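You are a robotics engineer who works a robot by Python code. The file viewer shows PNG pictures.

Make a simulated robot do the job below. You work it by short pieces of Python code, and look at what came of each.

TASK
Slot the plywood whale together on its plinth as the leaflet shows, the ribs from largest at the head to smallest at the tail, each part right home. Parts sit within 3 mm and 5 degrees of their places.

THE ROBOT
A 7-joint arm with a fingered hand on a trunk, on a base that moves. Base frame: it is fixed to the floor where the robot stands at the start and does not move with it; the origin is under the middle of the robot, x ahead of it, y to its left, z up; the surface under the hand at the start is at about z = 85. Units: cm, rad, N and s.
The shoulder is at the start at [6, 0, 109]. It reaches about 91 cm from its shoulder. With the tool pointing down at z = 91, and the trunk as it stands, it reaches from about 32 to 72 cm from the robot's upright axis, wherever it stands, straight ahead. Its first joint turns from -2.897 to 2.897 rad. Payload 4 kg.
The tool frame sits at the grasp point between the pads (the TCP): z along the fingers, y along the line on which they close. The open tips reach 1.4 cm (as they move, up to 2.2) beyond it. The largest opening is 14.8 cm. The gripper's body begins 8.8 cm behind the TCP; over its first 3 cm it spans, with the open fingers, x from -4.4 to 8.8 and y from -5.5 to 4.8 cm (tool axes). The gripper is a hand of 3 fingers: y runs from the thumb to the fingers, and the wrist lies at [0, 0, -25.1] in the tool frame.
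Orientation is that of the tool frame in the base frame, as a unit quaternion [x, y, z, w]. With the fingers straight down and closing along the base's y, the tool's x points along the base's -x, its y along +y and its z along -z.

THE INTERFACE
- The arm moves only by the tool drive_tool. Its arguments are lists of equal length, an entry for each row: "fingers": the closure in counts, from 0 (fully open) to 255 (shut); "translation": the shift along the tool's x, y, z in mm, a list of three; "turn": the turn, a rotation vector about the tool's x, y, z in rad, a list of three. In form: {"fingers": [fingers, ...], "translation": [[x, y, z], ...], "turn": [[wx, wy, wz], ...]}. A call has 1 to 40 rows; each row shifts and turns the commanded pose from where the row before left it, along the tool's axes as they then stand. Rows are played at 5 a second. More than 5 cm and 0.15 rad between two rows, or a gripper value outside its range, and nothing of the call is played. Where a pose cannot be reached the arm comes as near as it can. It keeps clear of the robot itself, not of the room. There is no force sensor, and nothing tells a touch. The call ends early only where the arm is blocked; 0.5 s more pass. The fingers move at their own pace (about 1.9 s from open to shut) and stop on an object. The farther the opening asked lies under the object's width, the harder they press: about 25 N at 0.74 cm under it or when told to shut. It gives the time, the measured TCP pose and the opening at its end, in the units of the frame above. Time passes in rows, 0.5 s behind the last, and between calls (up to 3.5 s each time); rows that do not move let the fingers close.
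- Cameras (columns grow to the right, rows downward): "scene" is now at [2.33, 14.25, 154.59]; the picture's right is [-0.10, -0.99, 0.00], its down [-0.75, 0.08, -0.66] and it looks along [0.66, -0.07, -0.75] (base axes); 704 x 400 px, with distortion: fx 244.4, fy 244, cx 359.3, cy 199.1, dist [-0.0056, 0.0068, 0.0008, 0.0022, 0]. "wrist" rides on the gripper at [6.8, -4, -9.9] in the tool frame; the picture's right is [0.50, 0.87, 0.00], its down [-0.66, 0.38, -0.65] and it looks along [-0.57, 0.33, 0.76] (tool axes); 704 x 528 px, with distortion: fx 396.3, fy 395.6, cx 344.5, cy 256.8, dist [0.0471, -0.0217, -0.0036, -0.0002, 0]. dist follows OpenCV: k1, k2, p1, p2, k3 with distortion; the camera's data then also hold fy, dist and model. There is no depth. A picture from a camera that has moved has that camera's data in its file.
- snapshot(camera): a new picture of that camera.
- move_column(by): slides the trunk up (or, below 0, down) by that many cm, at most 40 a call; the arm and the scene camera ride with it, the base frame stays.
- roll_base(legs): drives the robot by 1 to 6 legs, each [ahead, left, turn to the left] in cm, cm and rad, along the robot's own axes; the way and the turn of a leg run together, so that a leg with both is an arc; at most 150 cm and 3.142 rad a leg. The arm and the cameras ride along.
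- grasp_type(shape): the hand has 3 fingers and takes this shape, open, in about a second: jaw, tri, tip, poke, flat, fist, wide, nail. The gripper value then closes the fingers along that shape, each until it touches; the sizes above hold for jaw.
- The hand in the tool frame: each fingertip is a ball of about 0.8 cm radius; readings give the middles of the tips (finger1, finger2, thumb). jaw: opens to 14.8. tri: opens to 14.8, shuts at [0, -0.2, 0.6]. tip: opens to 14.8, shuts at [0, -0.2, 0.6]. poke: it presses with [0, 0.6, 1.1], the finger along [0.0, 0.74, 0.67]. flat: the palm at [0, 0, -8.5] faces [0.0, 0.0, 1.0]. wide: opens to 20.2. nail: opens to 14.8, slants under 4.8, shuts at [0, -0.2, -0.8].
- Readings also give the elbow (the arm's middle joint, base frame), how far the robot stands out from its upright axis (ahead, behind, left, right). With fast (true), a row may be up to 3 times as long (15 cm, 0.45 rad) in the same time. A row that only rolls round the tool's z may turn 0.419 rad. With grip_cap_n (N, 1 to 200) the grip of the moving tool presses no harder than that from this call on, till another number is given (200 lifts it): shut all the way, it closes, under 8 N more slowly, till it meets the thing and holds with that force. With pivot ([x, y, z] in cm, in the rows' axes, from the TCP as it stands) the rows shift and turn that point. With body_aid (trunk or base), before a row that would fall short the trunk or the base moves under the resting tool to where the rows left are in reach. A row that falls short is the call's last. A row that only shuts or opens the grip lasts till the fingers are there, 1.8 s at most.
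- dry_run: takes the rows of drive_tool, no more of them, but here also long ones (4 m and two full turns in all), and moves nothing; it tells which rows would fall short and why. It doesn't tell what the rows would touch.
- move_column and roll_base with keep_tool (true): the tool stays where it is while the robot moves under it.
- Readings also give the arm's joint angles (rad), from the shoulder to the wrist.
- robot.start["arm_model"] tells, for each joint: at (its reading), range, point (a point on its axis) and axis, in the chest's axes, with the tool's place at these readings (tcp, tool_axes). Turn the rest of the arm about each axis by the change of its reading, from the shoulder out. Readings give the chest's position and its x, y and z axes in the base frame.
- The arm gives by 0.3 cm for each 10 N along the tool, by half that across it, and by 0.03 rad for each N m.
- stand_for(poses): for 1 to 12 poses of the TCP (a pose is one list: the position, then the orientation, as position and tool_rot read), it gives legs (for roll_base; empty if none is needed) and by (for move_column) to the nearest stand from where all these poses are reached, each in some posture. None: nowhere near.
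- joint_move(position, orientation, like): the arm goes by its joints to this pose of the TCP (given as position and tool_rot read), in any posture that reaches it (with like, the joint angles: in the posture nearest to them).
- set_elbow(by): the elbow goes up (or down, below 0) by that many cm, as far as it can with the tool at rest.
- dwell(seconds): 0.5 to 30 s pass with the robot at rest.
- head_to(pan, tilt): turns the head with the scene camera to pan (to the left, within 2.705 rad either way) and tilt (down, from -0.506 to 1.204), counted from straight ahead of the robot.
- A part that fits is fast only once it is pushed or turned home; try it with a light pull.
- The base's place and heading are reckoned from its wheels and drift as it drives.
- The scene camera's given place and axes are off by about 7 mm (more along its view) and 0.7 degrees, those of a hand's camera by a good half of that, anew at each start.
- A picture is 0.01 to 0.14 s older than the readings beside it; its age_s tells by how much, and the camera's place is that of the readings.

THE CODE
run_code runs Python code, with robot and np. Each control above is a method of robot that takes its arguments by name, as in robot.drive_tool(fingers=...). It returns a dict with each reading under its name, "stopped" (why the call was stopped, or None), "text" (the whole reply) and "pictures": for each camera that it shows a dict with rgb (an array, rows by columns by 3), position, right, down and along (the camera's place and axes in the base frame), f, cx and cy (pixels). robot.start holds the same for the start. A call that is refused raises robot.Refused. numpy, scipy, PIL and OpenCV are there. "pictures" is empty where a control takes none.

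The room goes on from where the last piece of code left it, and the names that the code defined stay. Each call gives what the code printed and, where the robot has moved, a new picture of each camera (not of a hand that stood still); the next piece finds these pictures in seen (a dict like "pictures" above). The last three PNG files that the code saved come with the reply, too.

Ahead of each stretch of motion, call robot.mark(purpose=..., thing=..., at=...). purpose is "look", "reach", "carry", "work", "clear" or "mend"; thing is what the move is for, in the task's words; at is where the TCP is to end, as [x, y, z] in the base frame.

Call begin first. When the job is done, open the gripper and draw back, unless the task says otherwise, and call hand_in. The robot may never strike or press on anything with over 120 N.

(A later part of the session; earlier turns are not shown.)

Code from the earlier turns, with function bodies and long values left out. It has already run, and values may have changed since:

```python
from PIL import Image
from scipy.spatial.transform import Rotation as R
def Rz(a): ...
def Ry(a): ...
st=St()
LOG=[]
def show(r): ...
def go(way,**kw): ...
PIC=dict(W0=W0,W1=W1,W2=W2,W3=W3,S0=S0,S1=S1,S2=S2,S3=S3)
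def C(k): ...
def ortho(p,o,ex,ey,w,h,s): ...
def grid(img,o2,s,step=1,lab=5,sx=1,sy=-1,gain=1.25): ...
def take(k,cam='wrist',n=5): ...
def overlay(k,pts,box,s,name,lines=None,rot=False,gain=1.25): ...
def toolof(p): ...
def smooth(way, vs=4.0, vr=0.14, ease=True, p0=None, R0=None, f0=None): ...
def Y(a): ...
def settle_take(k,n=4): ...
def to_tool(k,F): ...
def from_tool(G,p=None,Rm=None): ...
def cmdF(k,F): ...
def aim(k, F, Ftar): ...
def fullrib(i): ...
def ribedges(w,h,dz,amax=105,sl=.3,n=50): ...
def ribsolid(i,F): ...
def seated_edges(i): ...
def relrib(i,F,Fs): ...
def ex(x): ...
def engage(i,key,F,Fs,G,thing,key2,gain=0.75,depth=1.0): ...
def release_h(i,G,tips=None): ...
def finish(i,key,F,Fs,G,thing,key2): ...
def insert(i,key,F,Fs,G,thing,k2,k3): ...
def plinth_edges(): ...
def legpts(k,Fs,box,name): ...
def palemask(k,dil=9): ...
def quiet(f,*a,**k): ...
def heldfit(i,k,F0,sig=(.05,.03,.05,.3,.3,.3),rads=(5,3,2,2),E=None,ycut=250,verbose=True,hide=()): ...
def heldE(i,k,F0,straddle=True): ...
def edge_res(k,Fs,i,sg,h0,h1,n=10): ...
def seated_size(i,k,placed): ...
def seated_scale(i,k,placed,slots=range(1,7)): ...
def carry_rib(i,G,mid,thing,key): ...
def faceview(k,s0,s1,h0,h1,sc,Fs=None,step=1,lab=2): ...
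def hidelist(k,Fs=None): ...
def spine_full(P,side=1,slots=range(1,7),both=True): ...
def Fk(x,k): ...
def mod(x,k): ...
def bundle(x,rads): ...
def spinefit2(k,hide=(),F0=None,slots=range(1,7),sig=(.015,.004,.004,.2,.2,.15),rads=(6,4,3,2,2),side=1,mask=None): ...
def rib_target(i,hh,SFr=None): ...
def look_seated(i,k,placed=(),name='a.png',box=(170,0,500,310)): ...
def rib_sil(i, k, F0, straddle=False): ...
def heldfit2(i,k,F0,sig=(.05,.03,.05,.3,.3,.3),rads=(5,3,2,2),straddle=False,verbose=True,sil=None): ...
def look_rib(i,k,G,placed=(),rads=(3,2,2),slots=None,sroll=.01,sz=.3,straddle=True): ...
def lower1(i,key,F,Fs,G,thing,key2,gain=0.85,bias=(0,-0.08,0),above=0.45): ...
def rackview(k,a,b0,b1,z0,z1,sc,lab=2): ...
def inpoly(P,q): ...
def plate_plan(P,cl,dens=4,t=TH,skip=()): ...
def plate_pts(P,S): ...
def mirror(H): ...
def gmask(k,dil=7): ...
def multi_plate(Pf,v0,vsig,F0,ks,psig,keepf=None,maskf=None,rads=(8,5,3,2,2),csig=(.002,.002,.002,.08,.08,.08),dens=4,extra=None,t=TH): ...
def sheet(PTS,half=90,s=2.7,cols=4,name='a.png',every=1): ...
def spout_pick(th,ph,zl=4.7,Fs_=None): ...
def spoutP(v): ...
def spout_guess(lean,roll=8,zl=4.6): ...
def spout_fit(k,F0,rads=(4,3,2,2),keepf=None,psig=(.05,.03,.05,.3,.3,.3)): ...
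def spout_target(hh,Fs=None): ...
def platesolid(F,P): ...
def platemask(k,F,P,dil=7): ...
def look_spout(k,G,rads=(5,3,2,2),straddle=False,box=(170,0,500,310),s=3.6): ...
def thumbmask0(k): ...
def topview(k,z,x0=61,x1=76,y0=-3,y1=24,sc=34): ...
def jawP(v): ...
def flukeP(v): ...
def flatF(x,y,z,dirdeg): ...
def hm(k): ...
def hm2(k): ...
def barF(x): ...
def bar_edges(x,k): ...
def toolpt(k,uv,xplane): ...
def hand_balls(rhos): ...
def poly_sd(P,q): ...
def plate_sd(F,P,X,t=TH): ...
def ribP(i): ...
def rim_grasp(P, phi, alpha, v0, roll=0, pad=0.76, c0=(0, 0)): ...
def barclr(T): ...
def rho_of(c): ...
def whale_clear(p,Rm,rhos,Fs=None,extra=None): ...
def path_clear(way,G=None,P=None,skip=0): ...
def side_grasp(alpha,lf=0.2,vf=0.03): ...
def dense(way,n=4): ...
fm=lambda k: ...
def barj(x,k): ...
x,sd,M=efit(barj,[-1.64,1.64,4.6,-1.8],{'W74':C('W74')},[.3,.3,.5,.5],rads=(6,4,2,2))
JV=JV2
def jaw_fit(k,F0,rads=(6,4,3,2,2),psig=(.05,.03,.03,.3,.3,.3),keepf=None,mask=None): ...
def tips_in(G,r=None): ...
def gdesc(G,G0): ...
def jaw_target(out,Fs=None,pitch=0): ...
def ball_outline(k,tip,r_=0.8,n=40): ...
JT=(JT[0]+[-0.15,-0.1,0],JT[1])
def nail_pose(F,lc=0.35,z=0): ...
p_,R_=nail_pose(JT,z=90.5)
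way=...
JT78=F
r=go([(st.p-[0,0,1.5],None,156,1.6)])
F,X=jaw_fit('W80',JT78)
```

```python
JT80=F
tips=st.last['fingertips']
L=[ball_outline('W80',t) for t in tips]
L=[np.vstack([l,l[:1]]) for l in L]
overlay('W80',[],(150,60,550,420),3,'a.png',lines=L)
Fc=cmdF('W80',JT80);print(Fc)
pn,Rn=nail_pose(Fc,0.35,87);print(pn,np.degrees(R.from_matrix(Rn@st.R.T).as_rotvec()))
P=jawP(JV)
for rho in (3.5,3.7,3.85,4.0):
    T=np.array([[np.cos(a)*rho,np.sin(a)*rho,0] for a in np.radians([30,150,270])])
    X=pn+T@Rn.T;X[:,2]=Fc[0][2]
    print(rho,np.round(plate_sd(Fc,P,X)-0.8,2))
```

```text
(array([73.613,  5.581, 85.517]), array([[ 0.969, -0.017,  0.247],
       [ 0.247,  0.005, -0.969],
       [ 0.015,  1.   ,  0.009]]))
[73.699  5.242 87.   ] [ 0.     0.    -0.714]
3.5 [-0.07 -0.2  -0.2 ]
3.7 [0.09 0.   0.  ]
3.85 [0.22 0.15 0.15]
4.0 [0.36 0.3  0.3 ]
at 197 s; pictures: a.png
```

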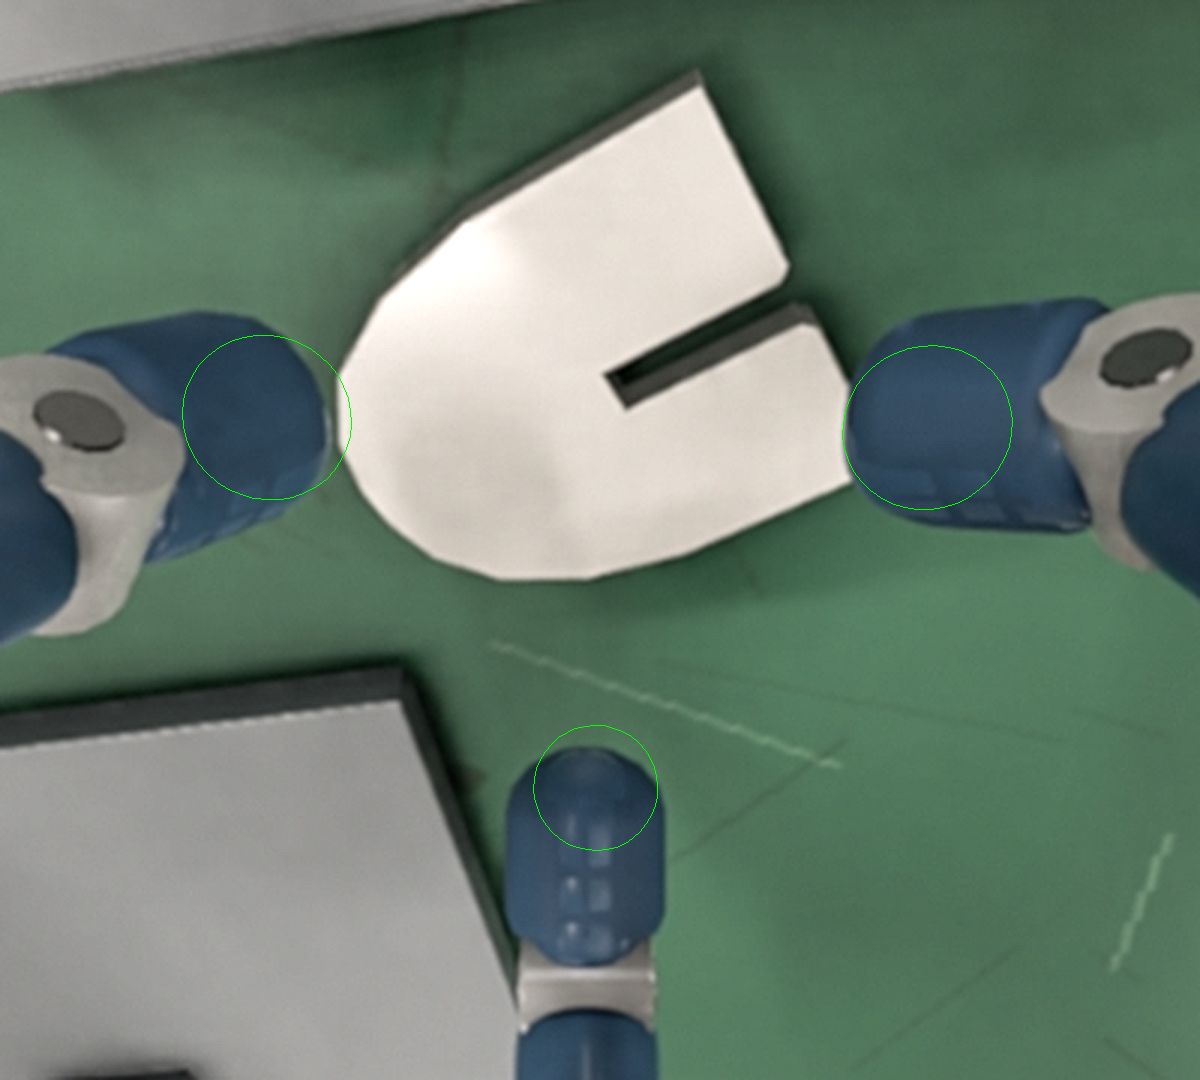

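```python
pn,Rn=nail_pose(Fc,0.33,86.1)
robot.mark(purpose='mend',thing='jaw',at=pn.round(1).tolist())
way=[(pn+[0,0,2.1],Rn,150,2),(pn+[0,0,1.1],Rn,150,2),(pn+[0,0,.45],Rn,150,2),(pn+[0,0,.15],Rn,150,2),(pn,Rn,150,2)]
r=go(way)
settle_take('W81')
F,X=jaw_fit('W81',JT80);JT81=F
G=to_tool('W81',F);print(G,tips_in(G),cmdF('W81',F)[0])
L=[ball_outline('W81',t) for t in st.last['fingertips']]
L=[np.vstack([l,l[:1]]) for l in L]
overlay('W81',X,(130,100,570,460),2.8,'a.png',lines=L)
```

```text
t 198.0 stopped None pos [73.72, 5.29, 86.19] err [0.026 0.029 0.09 ] roterr deg [0.045 0.106 0.272] open 6.0
  q [-0.719, 1.122, -0.745, 1.372, 0.833, 0.974, -0.995] elbow [45.69, 8.79, 127.35] base [14.51, -10.31, 0.002] chest [14.49, -10.05, 115.26] tips [[3.33, 1.9, 0.03], [-3.3, 1.92, -0.03], [0.01, -3.91, -0.02]]
shape [2.6  2.8  0.42 2.5  1.82 1.89 2.93 1.05 3.52 3.77] 
  +- [0. 0. 0. 0. 0. 0. 0. 0. 0. 0.]
drot [ 0.28 -0.09 -0.22] dpos [-0.22  0.04 -0.01] +- [0.01 0.01 0.  ]
  W81 194 med 0.22 [-0. -0.  0.];
(array([0.163, 0.097, 0.559]), array([[-0.502,  0.01 , -0.865],
       [ 0.865, -0.007, -0.503],
       [-0.011, -1.   , -0.005]])) [[-0.03, 0.55, -3.64], [3.32, 0.54, 2.08], [-3.38, 0.61, 2.15]] [73.65   5.445 85.541]
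at 198 s; pictures: scene, wrist, a.png
```

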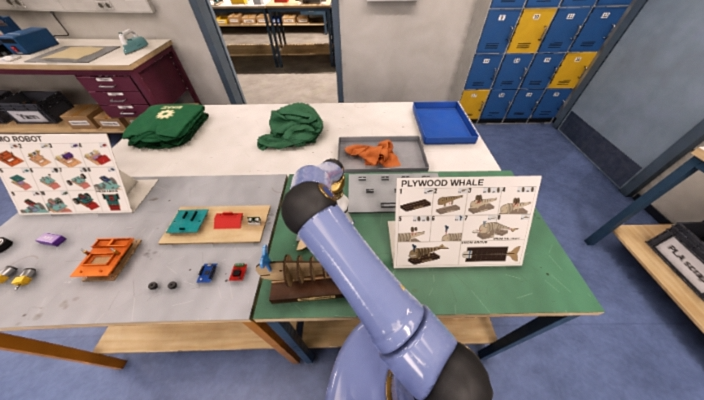

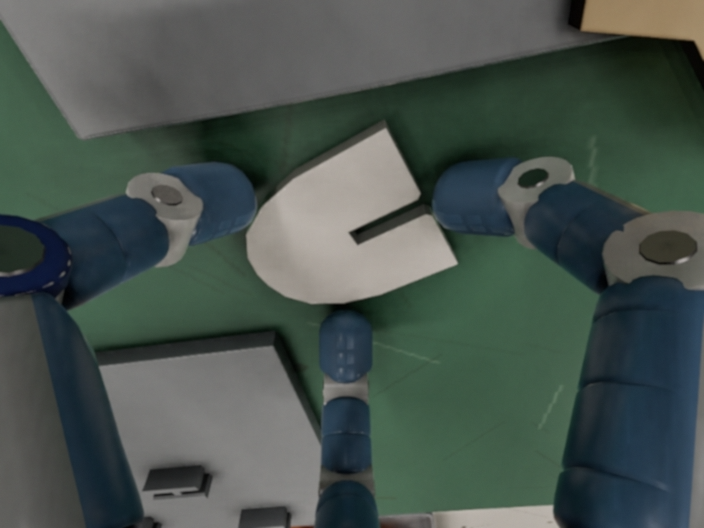

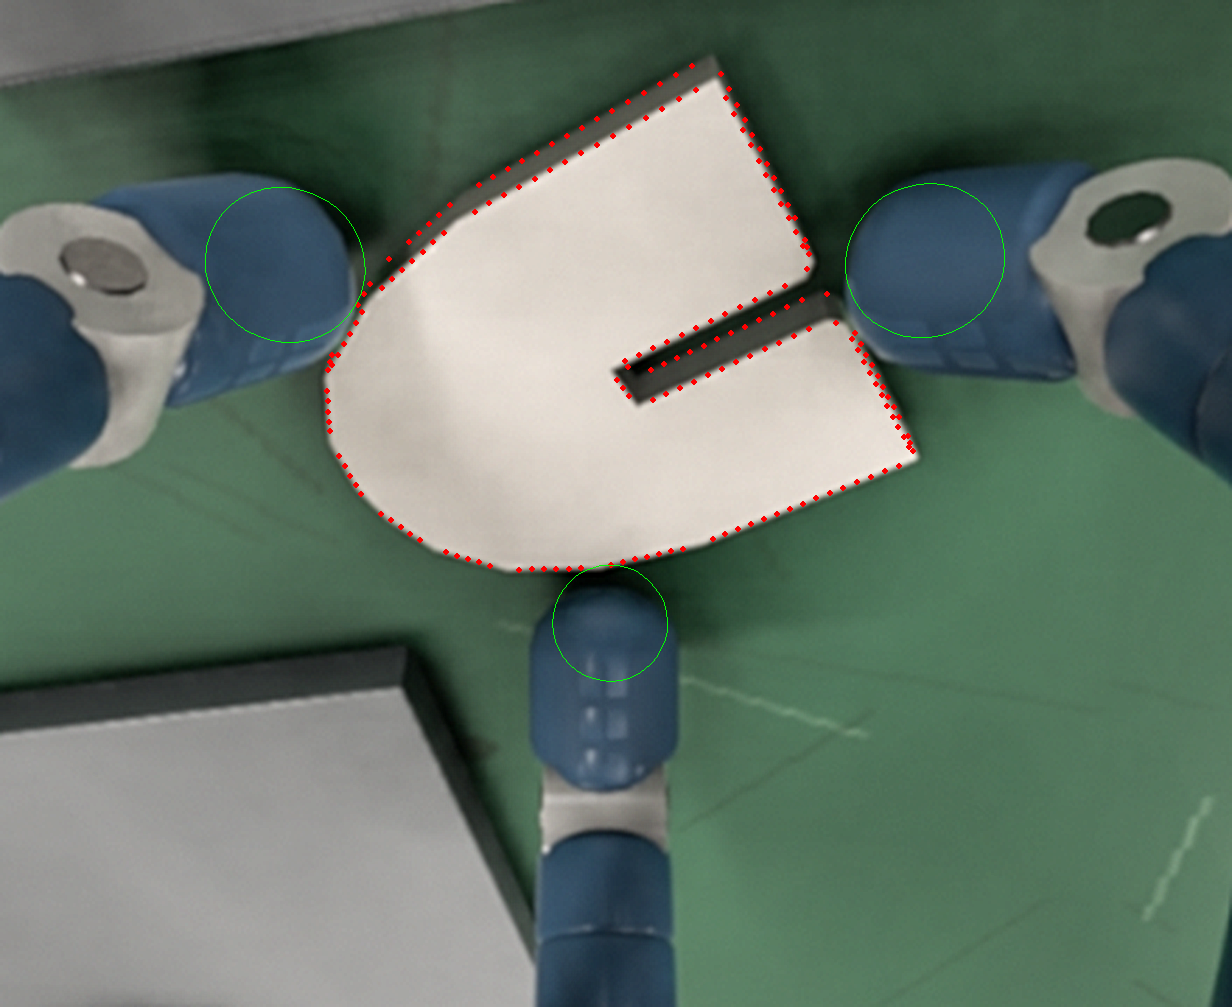

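```python
p1=st.p+[0,-0.03,-0.25]
r=go([(p1,None,150,2)])
settle_take('W82')
F,X=jaw_fit('W82',JT81);JT82=F
G2=to_tool('W82',F);print(G2[0],G2[0]-G[0],tips_in(G2),cmdF('W82',F)[0])
a=overlay('W81',[],(150,130,540,400),3,None);b=overlay('W82',[],(150,130,540,400),3,None)
im=Image.new('RGB',(a.width,a.height*2));im.paste(a,(0,0));im.paste(b,(0,a.height));im.save('a.png')
```

```text
t 198.5 stopped None pos [73.86, 5.35, 85.85] err [0.166 0.119 0.   ] roterr deg [0.045 0.106 0.272] open 6.0
  q [-0.716, 1.126, -0.742, 1.374, 0.834, 0.969, -0.998] elbow [45.86, 8.66, 127.3] base [14.51, -10.31, 0.002] chest [14.5, -10.05, 115.26] tips [[3.33, 1.9, 0.03], [-3.3, 1.92, -0.03], [0.01, -3.91, -0.02]]
shape [2.6  2.8  0.42 2.5  1.82 1.89 2.93 1.05 3.52 3.77] 
  +- [0. 0. 0. 0. 0. 0. 0. 0. 0. 0.]
drot [0.06 0.15 0.02] dpos [ 0.07  0.06 -0.07] +- [0.01 0.01 0.  ]
  W82 194 med 0.22 [0. 0. 0.];
[0.231 0.168 0.297] [ 0.068  0.071 -0.262] [[-0.06, 0.29, -3.55], [3.29, 0.28, 2.17], [-3.41, 0.35, 2.24]] [73.653  5.513 85.553]
at 199 s; pictures: scene, wrist, a.png
```

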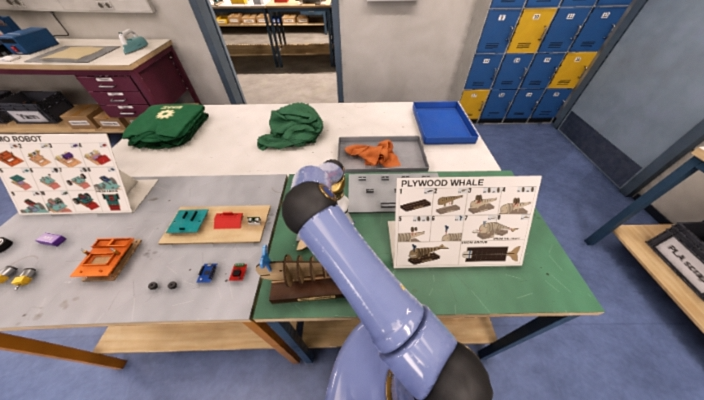

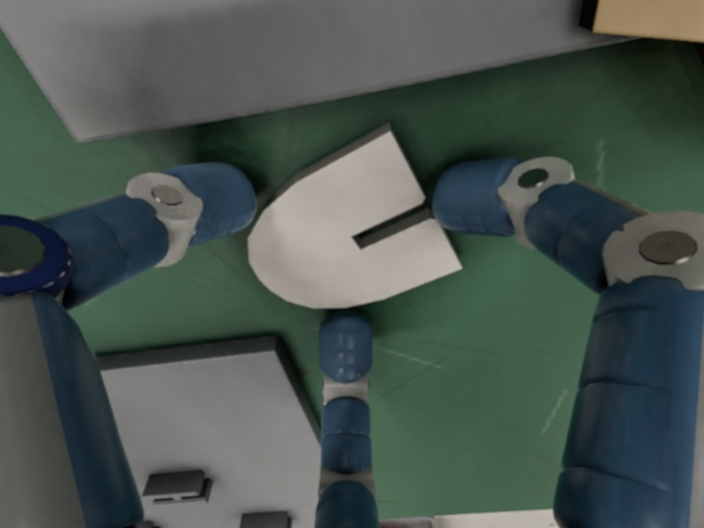

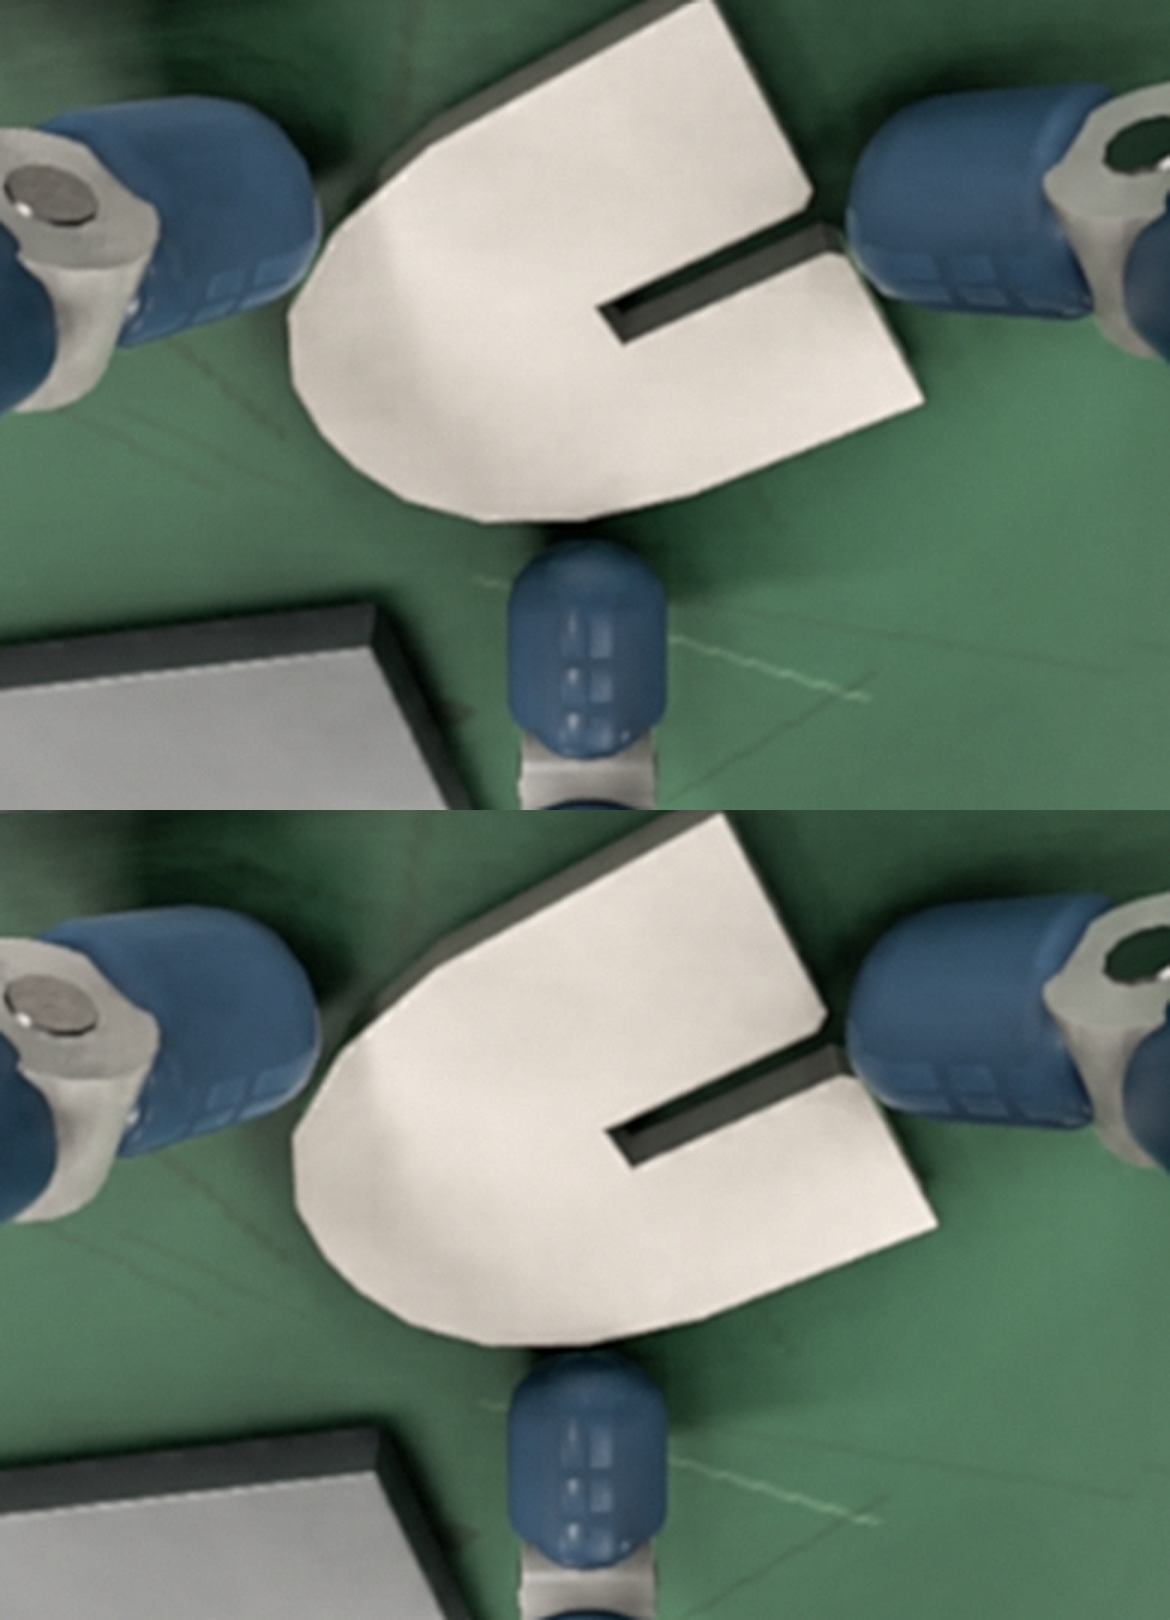

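```python
p1=st.p+[0,0.03,-0.25]
r=go([(p1,None,150,2)])
settle_take('W83')
F,X=jaw_fit('W83',JT82);JT83=F
G3=to_tool('W83',F);print(G3[0],G3[0]-G2[0],tips_in(G3),cmdF('W83',F)[0])
a=overlay('W82',[],(150,130,540,400),3,None);b=overlay('W83',[],(150,130,540,400),3,None)
im=Image.new('RGB',(a.width,a.height*2));im.paste(a,(0,0));im.paste(b,(0,a.height));im.save('a.png')
```

```text
t 198.9 stopped None pos [73.86, 5.36, 85.8] err [0.166 0.099 0.2  ] roterr deg [0.    0.    0.272] open 6.0
  q [-0.716, 1.127, -0.742, 1.372, 0.834, 0.967, -0.997] elbow [45.79, 8.98, 127.21] base [14.51, -10.31, 0.002] chest [14.46, -10.05, 115.27] tips [[3.33, 1.9, 0.03], [-3.3, 1.92, -0.03], [0.01, -3.91, -0.02]]
shape [2.6  2.8  0.42 2.5  1.82 1.89 2.93 1.05 3.52 3.77] 
  +- [0. 0. 0. 0. 0. 0. 0. 0. 0. 0.]
drot [ 0.02 -0.01  0.07] dpos [ 0.12 -0.05 -0.04] +- [0.01 0.01 0.  ]
  W83 194 med 0.23 [ 0.  0. -0.];
[0.23  0.161 0.245] [-0.001 -0.007 -0.052] [[-0.05, 0.23, -3.55], [3.3, 0.23, 2.17], [-3.41, 0.29, 2.24]] [73.649  5.537 85.355]
at 199 s; pictures: scene, wrist, a.png
```

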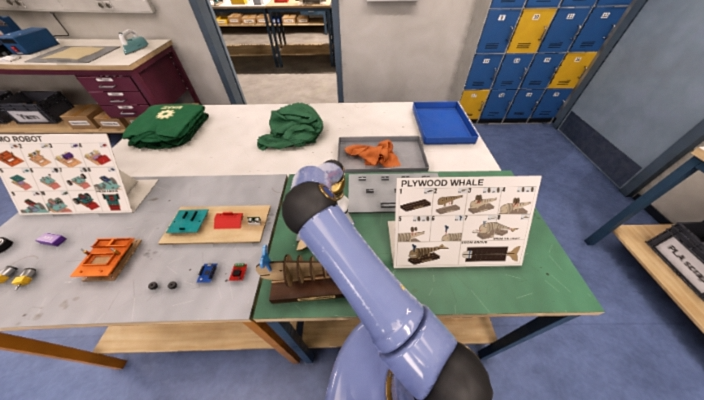

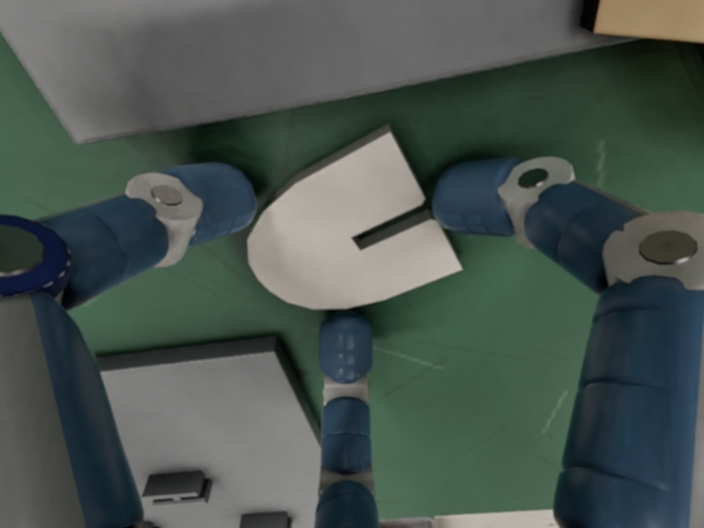

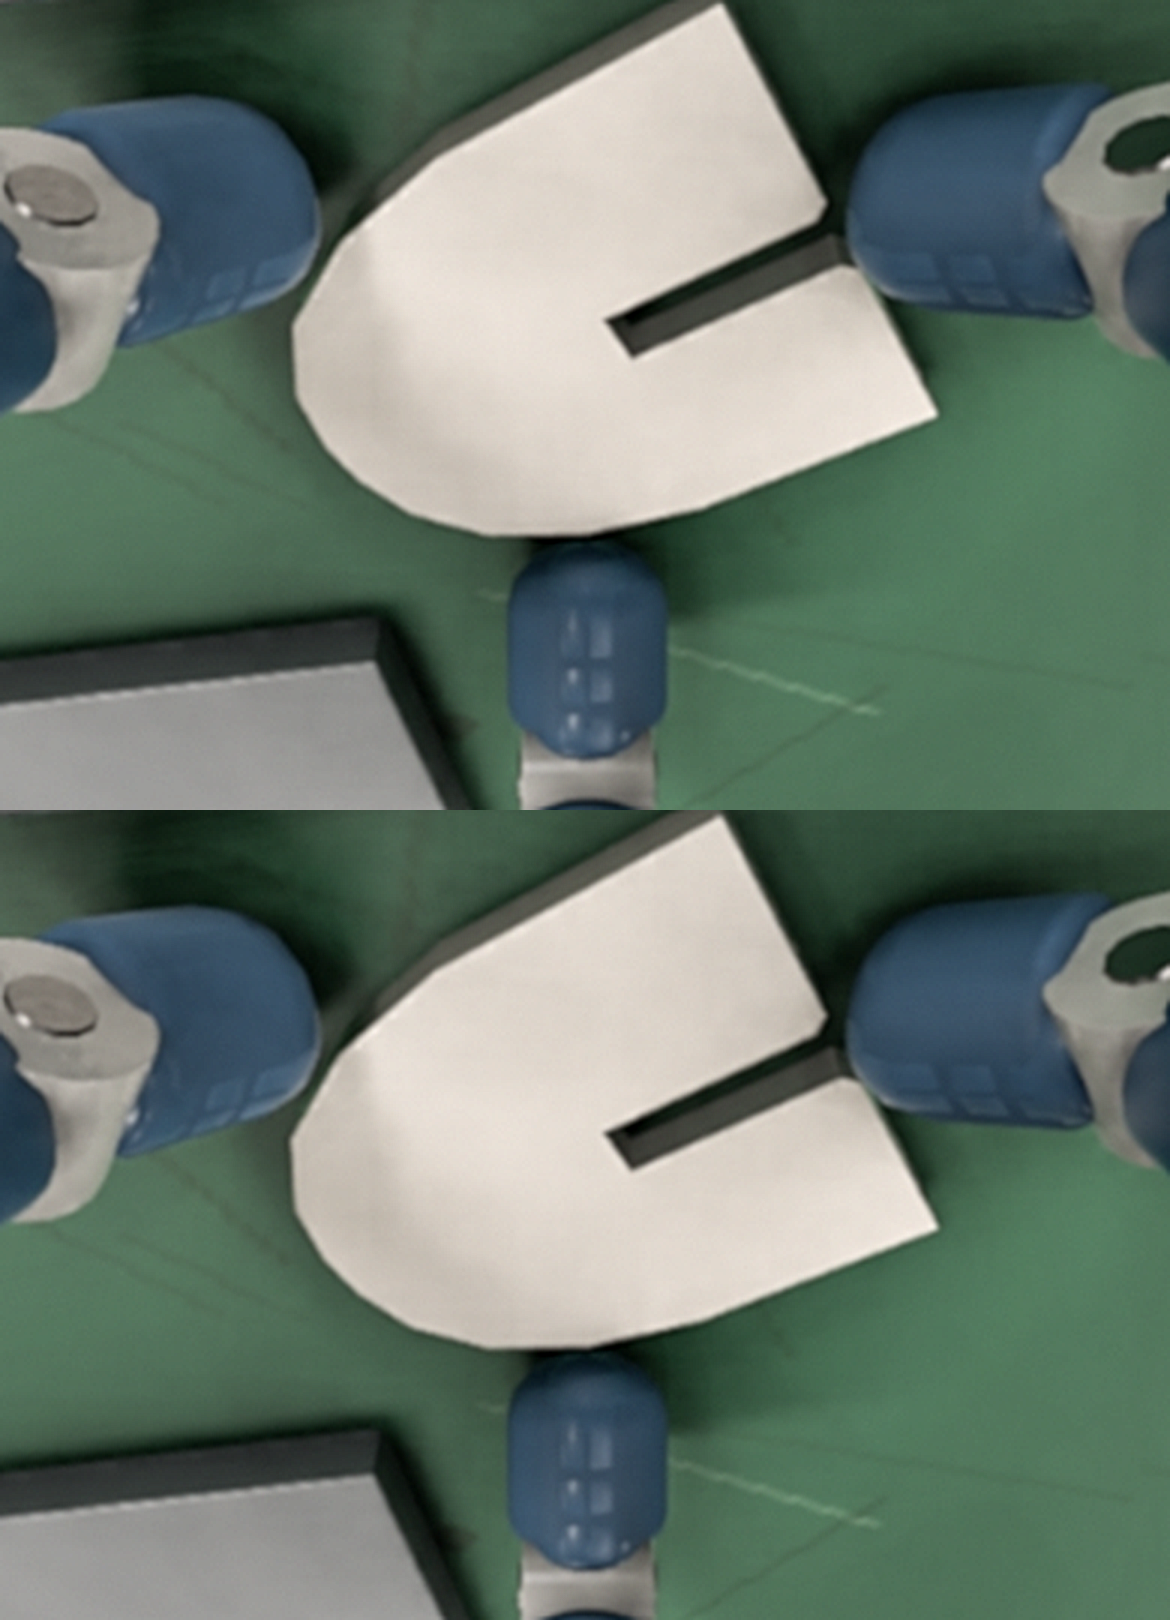

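```python
r=go([(st.p.copy(),None,255,2)],grip_cap_n=5)
settle_take('W84')
F,X=jaw_fit('W84',JT83);JT84=F
G4=to_tool('W84',F);print(G4[0],G4[0]-G3[0],np.degrees(R.from_matrix(G3[1].T@G4[1]).as_rotvec()),tips_in(G4),cmdF('W84',F)[0])
a=overlay('W83',[],(150,130,540,400),3,None);b=overlay('W84',X,(150,130,540,400),3,None)
im=Image.new('RGB',(a.width,a.height*2));im.paste(a,(0,0));im.paste(b,(0,a.height));im.save('a.png')
```

```text
t 199.6 stopped None pos [73.87, 5.29, 85.63] err [0.176 0.029 0.03 ] roterr deg [0.045 0.106 0.272] open 5.26
  q [-0.714, 1.129, -0.74, 1.372, 0.834, 0.965, -0.998] elbow [45.96, 8.77, 127.38] base [14.51, -10.31, 0.002] chest [14.49, -10.05, 115.26] tips [[2.81, 1.62, -0.73], [-2.81, 1.54, -0.66], [-0.01, -3.42, -0.57]]
shape [2.6  2.8  0.42 2.5  1.82 1.89 2.93 1.05 3.52 3.77] 
  +- [0. 0. 0. 0. 0. 0. 0. 0. 0. 0.]
drot [ 0.65 -1.79 -4.89] dpos [-0.25  0.17  0.21] +- [0.01 0.02 0.01]
  W84 109 med 0.25 [-0. -0.  0.];
[ 0.122  0.073 -0.03 ] [-0.108 -0.088 -0.275] [ 0.642 -1.839 -4.757] [[-0.16, 0.67, -3.1], [2.74, 0.84, 1.7], [-2.92, 0.34, 1.96]] [73.661  5.399 85.63 ]
at 200 s; pictures: scene, wrist, a.png
```

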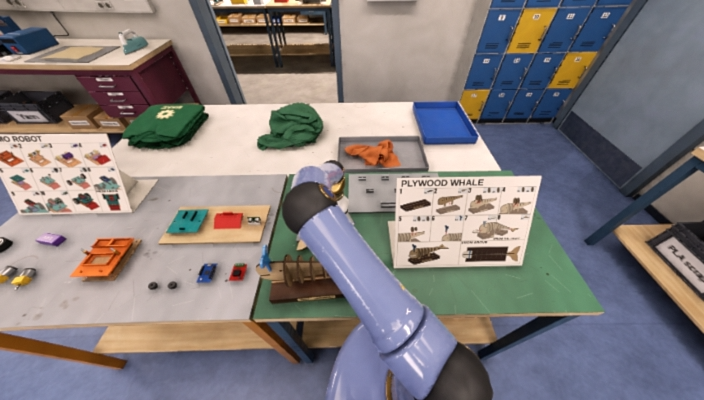

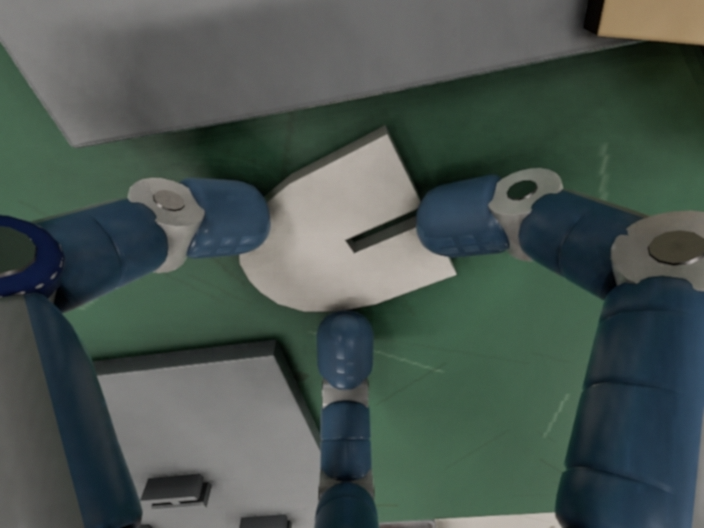

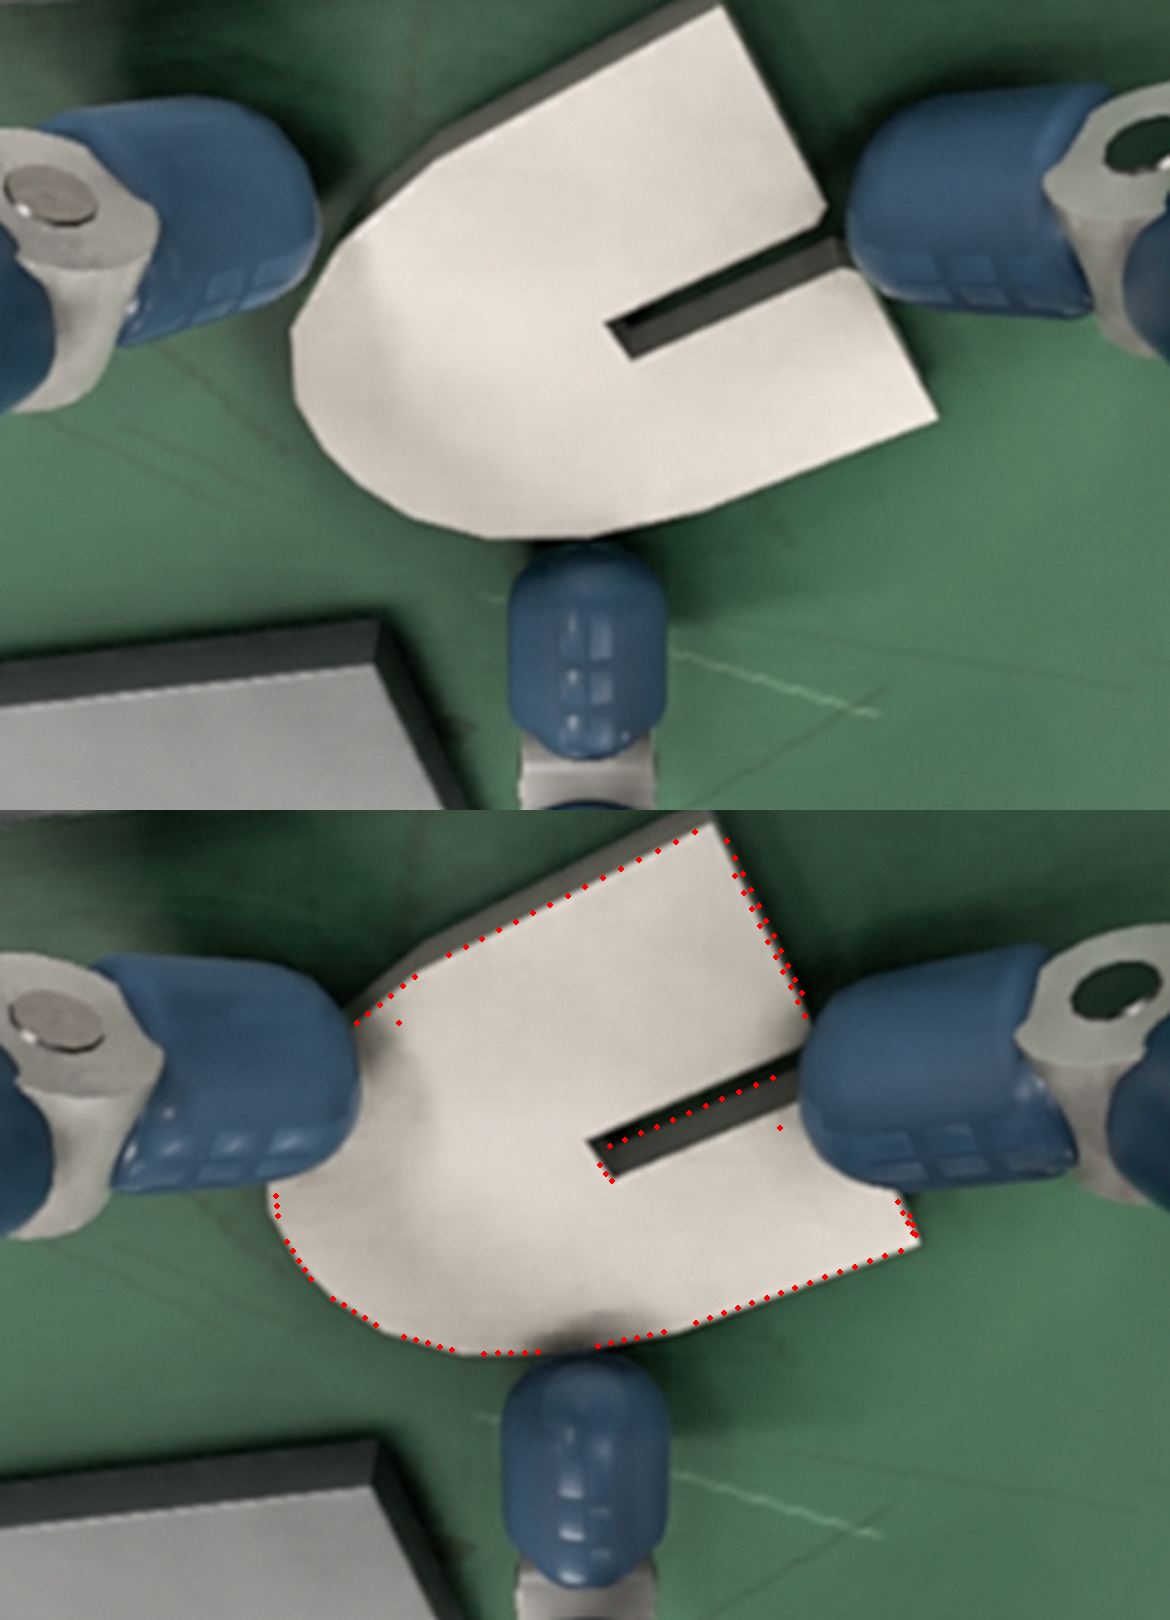

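```python
F0=from_tool((G3[0]+[-0.1,-0.09,-0.2],G3[1]),*toolof(PIC['W84']))
F,X=jaw_fit('W84',F0,rads=(3,2,2),psig=(.02,.02,.02,.2,.2,.2));JT84=F
G4=to_tool('W84',F);print(G4[0],G4[0]-G3[0],np.degrees(R.from_matrix(G3[1].T@G4[1]).as_rotvec()),tips_in(G4),cmdF('W84',F)[0])
L=[ball_outline('W84',t) for t in st.last['fingertips']]
L=[np.vstack([l,l[:1]]) for l in L]
overlay('W84',X,(150,110,540,400),3.2,'a.png',lines=L)
for r_ in LOG[-8:]: print(r_['t'],r_.get('shape'),r_['opening'],r_['fingertips'])
```

```text
shape [2.6  2.8  0.42 2.5  1.82 1.89 2.93 1.05 3.52 3.77] 
  +- [0. 0. 0. 0. 0. 0. 0. 0. 0. 0.]
drot [ 0.15 -1.56 -0.03] dpos [-0.12 -0.01  0.02] +- [0.01 0.01 0.  ]
  W84 151 med 0.24 [-0. -0. -0.];
[ 0.168 -0.042  0.052] [-0.062 -0.203 -0.193] [ 0.149 -1.559 -0.034] [[0.03, 0.79, -3.12], [2.92, 0.68, 1.7], [-2.77, 0.65, 1.93]] [73.547  5.351 85.548]
190.6 jaw 5.65 [[3.09, 1.82, 0.59], [-3.01, 1.75, 0.46], [0.04, -3.62, 0.53]]
191.5 nail 13.93 [[7.07, 4.06, 0.59], [-6.81, 3.89, 0.71], [-0.06, -7.93, 0.69]]
195.9 nail 7.22 [[3.79, 2.2, 0.56], [-3.74, 2.14, 0.64], [0.03, -4.36, 0.63]]
196.7 nail 6.07 [[3.12, 1.99, -0.12], [-3.23, 1.91, -0.09], [-0.01, -3.68, -0.06]]
198.0 nail 6.0 [[3.33, 1.9, 0.03], [-3.3, 1.92, -0.03], [0.01, -3.91, -0.02]]
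198.5 nail 6.0 [[3.33, 1.9, 0.03], [-3.3, 1.92, -0.03], [0.01, -3.91, -0.02]]
198.9 nail 6.0 [[3.33, 1.9, 0.03], [-3.3, 1.92, -0.03], [0.01, -3.91, -0.02]]
199.6 nail 5.26 [[2.81, 1.62, -0.73], [-2.81, 1.54, -0.66], [-0.01, -3.42, -0.57]]
at 200 s; pictures: a.png
```

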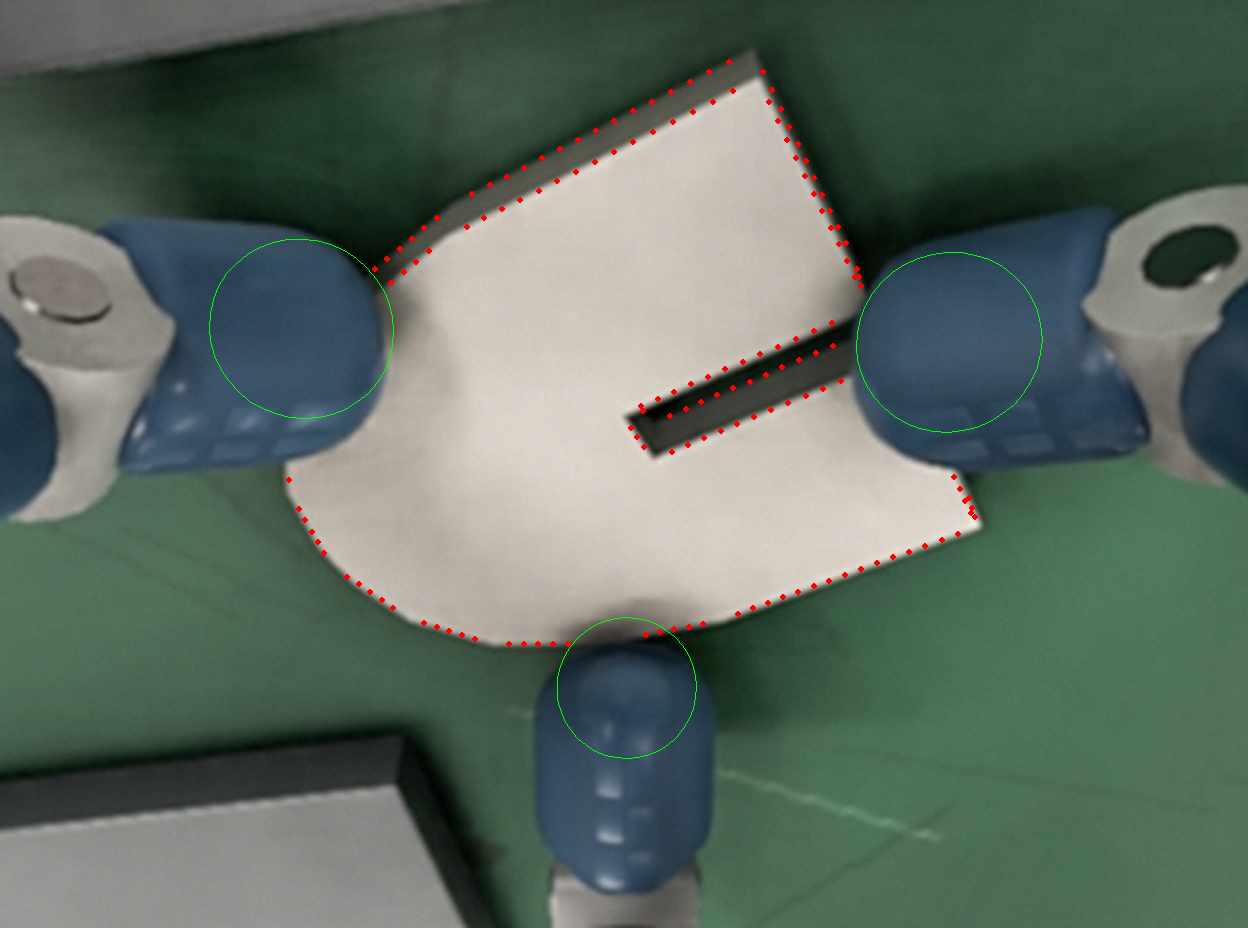

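```python
x_,y_=st.p[:2]
r=go([([x_,y_,85.6],None,157,2),([x_,y_,85.4],None,157,2),([x_,y_,85.25],None,157,2)])
settle_take('W85')
F0=from_tool((G4[0]+[0,0,-0.1],G4[1]),*toolof(PIC['W85']))
F,X=jaw_fit('W85',F0,rads=(4,3,2,2),psig=(.02,.02,.02,.2,.2,.2));JT85=F
G5=to_tool('W85',F);print(G5[0],G5[0]-G4[0],np.degrees(R.from_matrix(G4[1].T@G5[1]).as_rotvec()),tips_in(G5),cmdF('W85',F)[0])
L=[ball_outline('W85',t) for t in st.last['fingertips']]
L=[np.vstack([l,l[:1]]) for l in L]
overlay('W85',X,(150,110,540,400),3.2,'a.png',lines=L)
```

```text
t 201.3 stopped None pos [73.83, 5.29, 85.82] err [0.136 0.029 0.57 ] roterr deg [0.556 0.139 0.167] open 5.49
  q [-0.705, 1.124, -0.733, 1.372, 0.84, 0.967, -1.007] elbow [46.2, 8.34, 127.35] base [14.51, -10.32, 0.002] chest [14.4, -10.02, 115.17] tips [[2.9, 1.59, -0.48], [-3.12, 1.82, -0.27], [-0.05, -3.51, -0.39]]
shape [2.6  2.8  0.42 2.5  1.82 1.89 2.93 1.05 3.52 3.77] 
  +- [0. 0. 0. 0. 0. 0. 0. 0. 0. 0.]
drot [1.5  3.41 0.45] dpos [ 0.23 -0.45 -0.06] +- [0.01 0.02 0.01]
  W85 129 med 0.27 [ 0.  0. -0.];
[0.092 0.187 0.397] [-0.075  0.23   0.344] [1.496 3.411 0.451] [[-0.08, 0.8, -3.16], [2.97, 0.66, 2.04], [-3.17, 0.89, 1.86]] [73.764  5.458 84.853]
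at 201 s; pictures: scene, wrist, a.png
```

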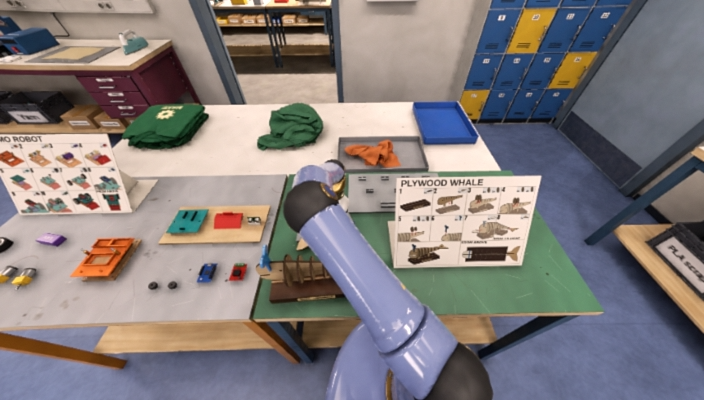

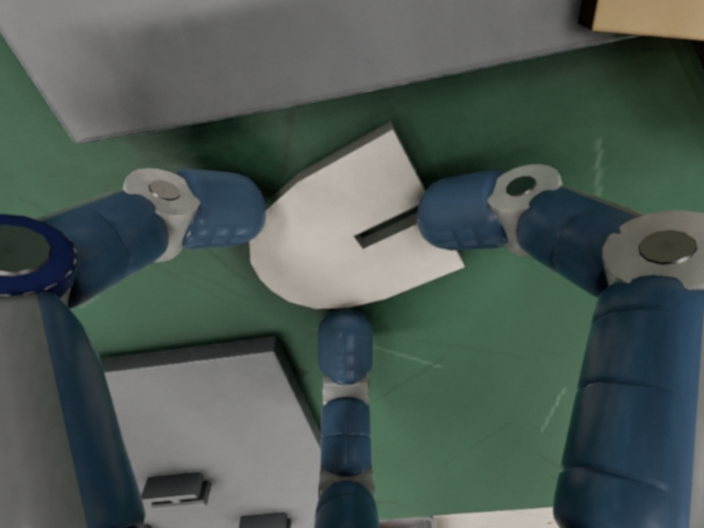

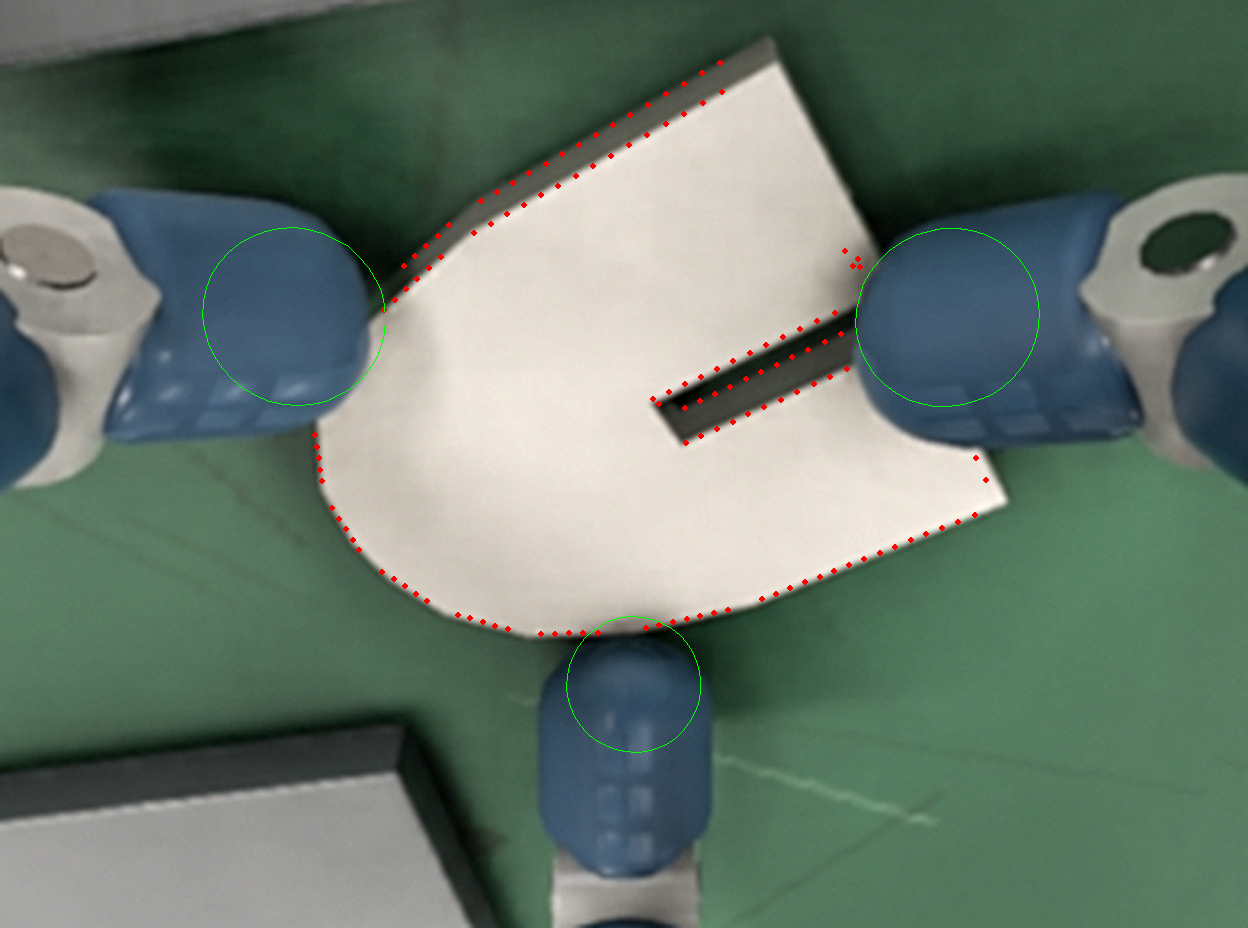

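```python
F0=from_tool((G4[0]+[-0.0,0.25,0.15],G4[1]@Ry(2)),*toolof(PIC['W85']))
F,X=jaw_fit('W85',F0,rads=(8,6,4,3,2,2),psig=(.02,.04,.02,.3,.3,.3));JT85=F
G5=to_tool('W85',F);print(G5[0],G5[0]-G4[0],np.degrees(R.from_matrix(G4[1].T@G5[1]).as_rotvec()),tips_in(G5),cmdF('W85',F)[0])
ims=[]
for k in ['W83','W84','W85']:
    p_,R_=toolof(PIC[k])
    # thumb side plane x=+0.9 (tool), horizontal axis -y->..., vertical +z
    o=p_+R_@[0.9,-8,-4]
    a=grid(ortho(C(k),o,R_[:,1],R_[:,2],6,5.5,90),(-8,-4),90,1,1,gain=1.0)
    ims.append(a)
im=Image.new('RGB',(sum(i.width for i in ims),ims[0].height))
x=0
for i in ims: im.paste(i,(x,0));x+=i.width
im.save('a.png')
overlay('W85',X,(150,110,540,400),3.2,'b.png')
```

```text
shape [2.6  2.8  0.42 2.5  1.82 1.89 2.93 1.05 3.52 3.77] 
  +- [0. 0. 0. 0. 0. 0. 0. 0. 0. 0.]
drot [-0.74 -0.21 -0.3 ] dpos [-0.07 -0.06 -0.11] +- [0.01 0.01 0.01]
  W85 151 med 0.21 [-0.  0. -0.];
[0.301 0.202 0.267] [0.134 0.244 0.215] [-0.742  1.788 -0.285] [[-0.09, 0.79, -2.93], [3.11, 0.49, 2.17], [-3.04, 0.64, 2.17]] [73.628  5.617 84.983]
Traceback (most recent call last):
  File "code174", line 12, in <module>
    im=Image.new('RGB',(sum(i.width for i in ims),ims[0].height))
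                        ~~~^^^^^^^^^^^^^^^^^^^^^^
  File "code174", line 12, in <genexpr>
    im=Image.new('RGB',(sum(i.width for i in ims),ims[0].height))
                            ^^^^^^^
AttributeError: 'numpy.ndarray' object has no attribute 'width'
at 201 s; pictures: none, as the robot has not moved
```

```python
im=np.hstack([np.array(i) for i in ims]);Image.fromarray(im).save('a.png')
overlay('W85',X,(150,110,540,400),3.2,'b.png')
```

```text
at 201 s; pictures: a.png, b.png
```

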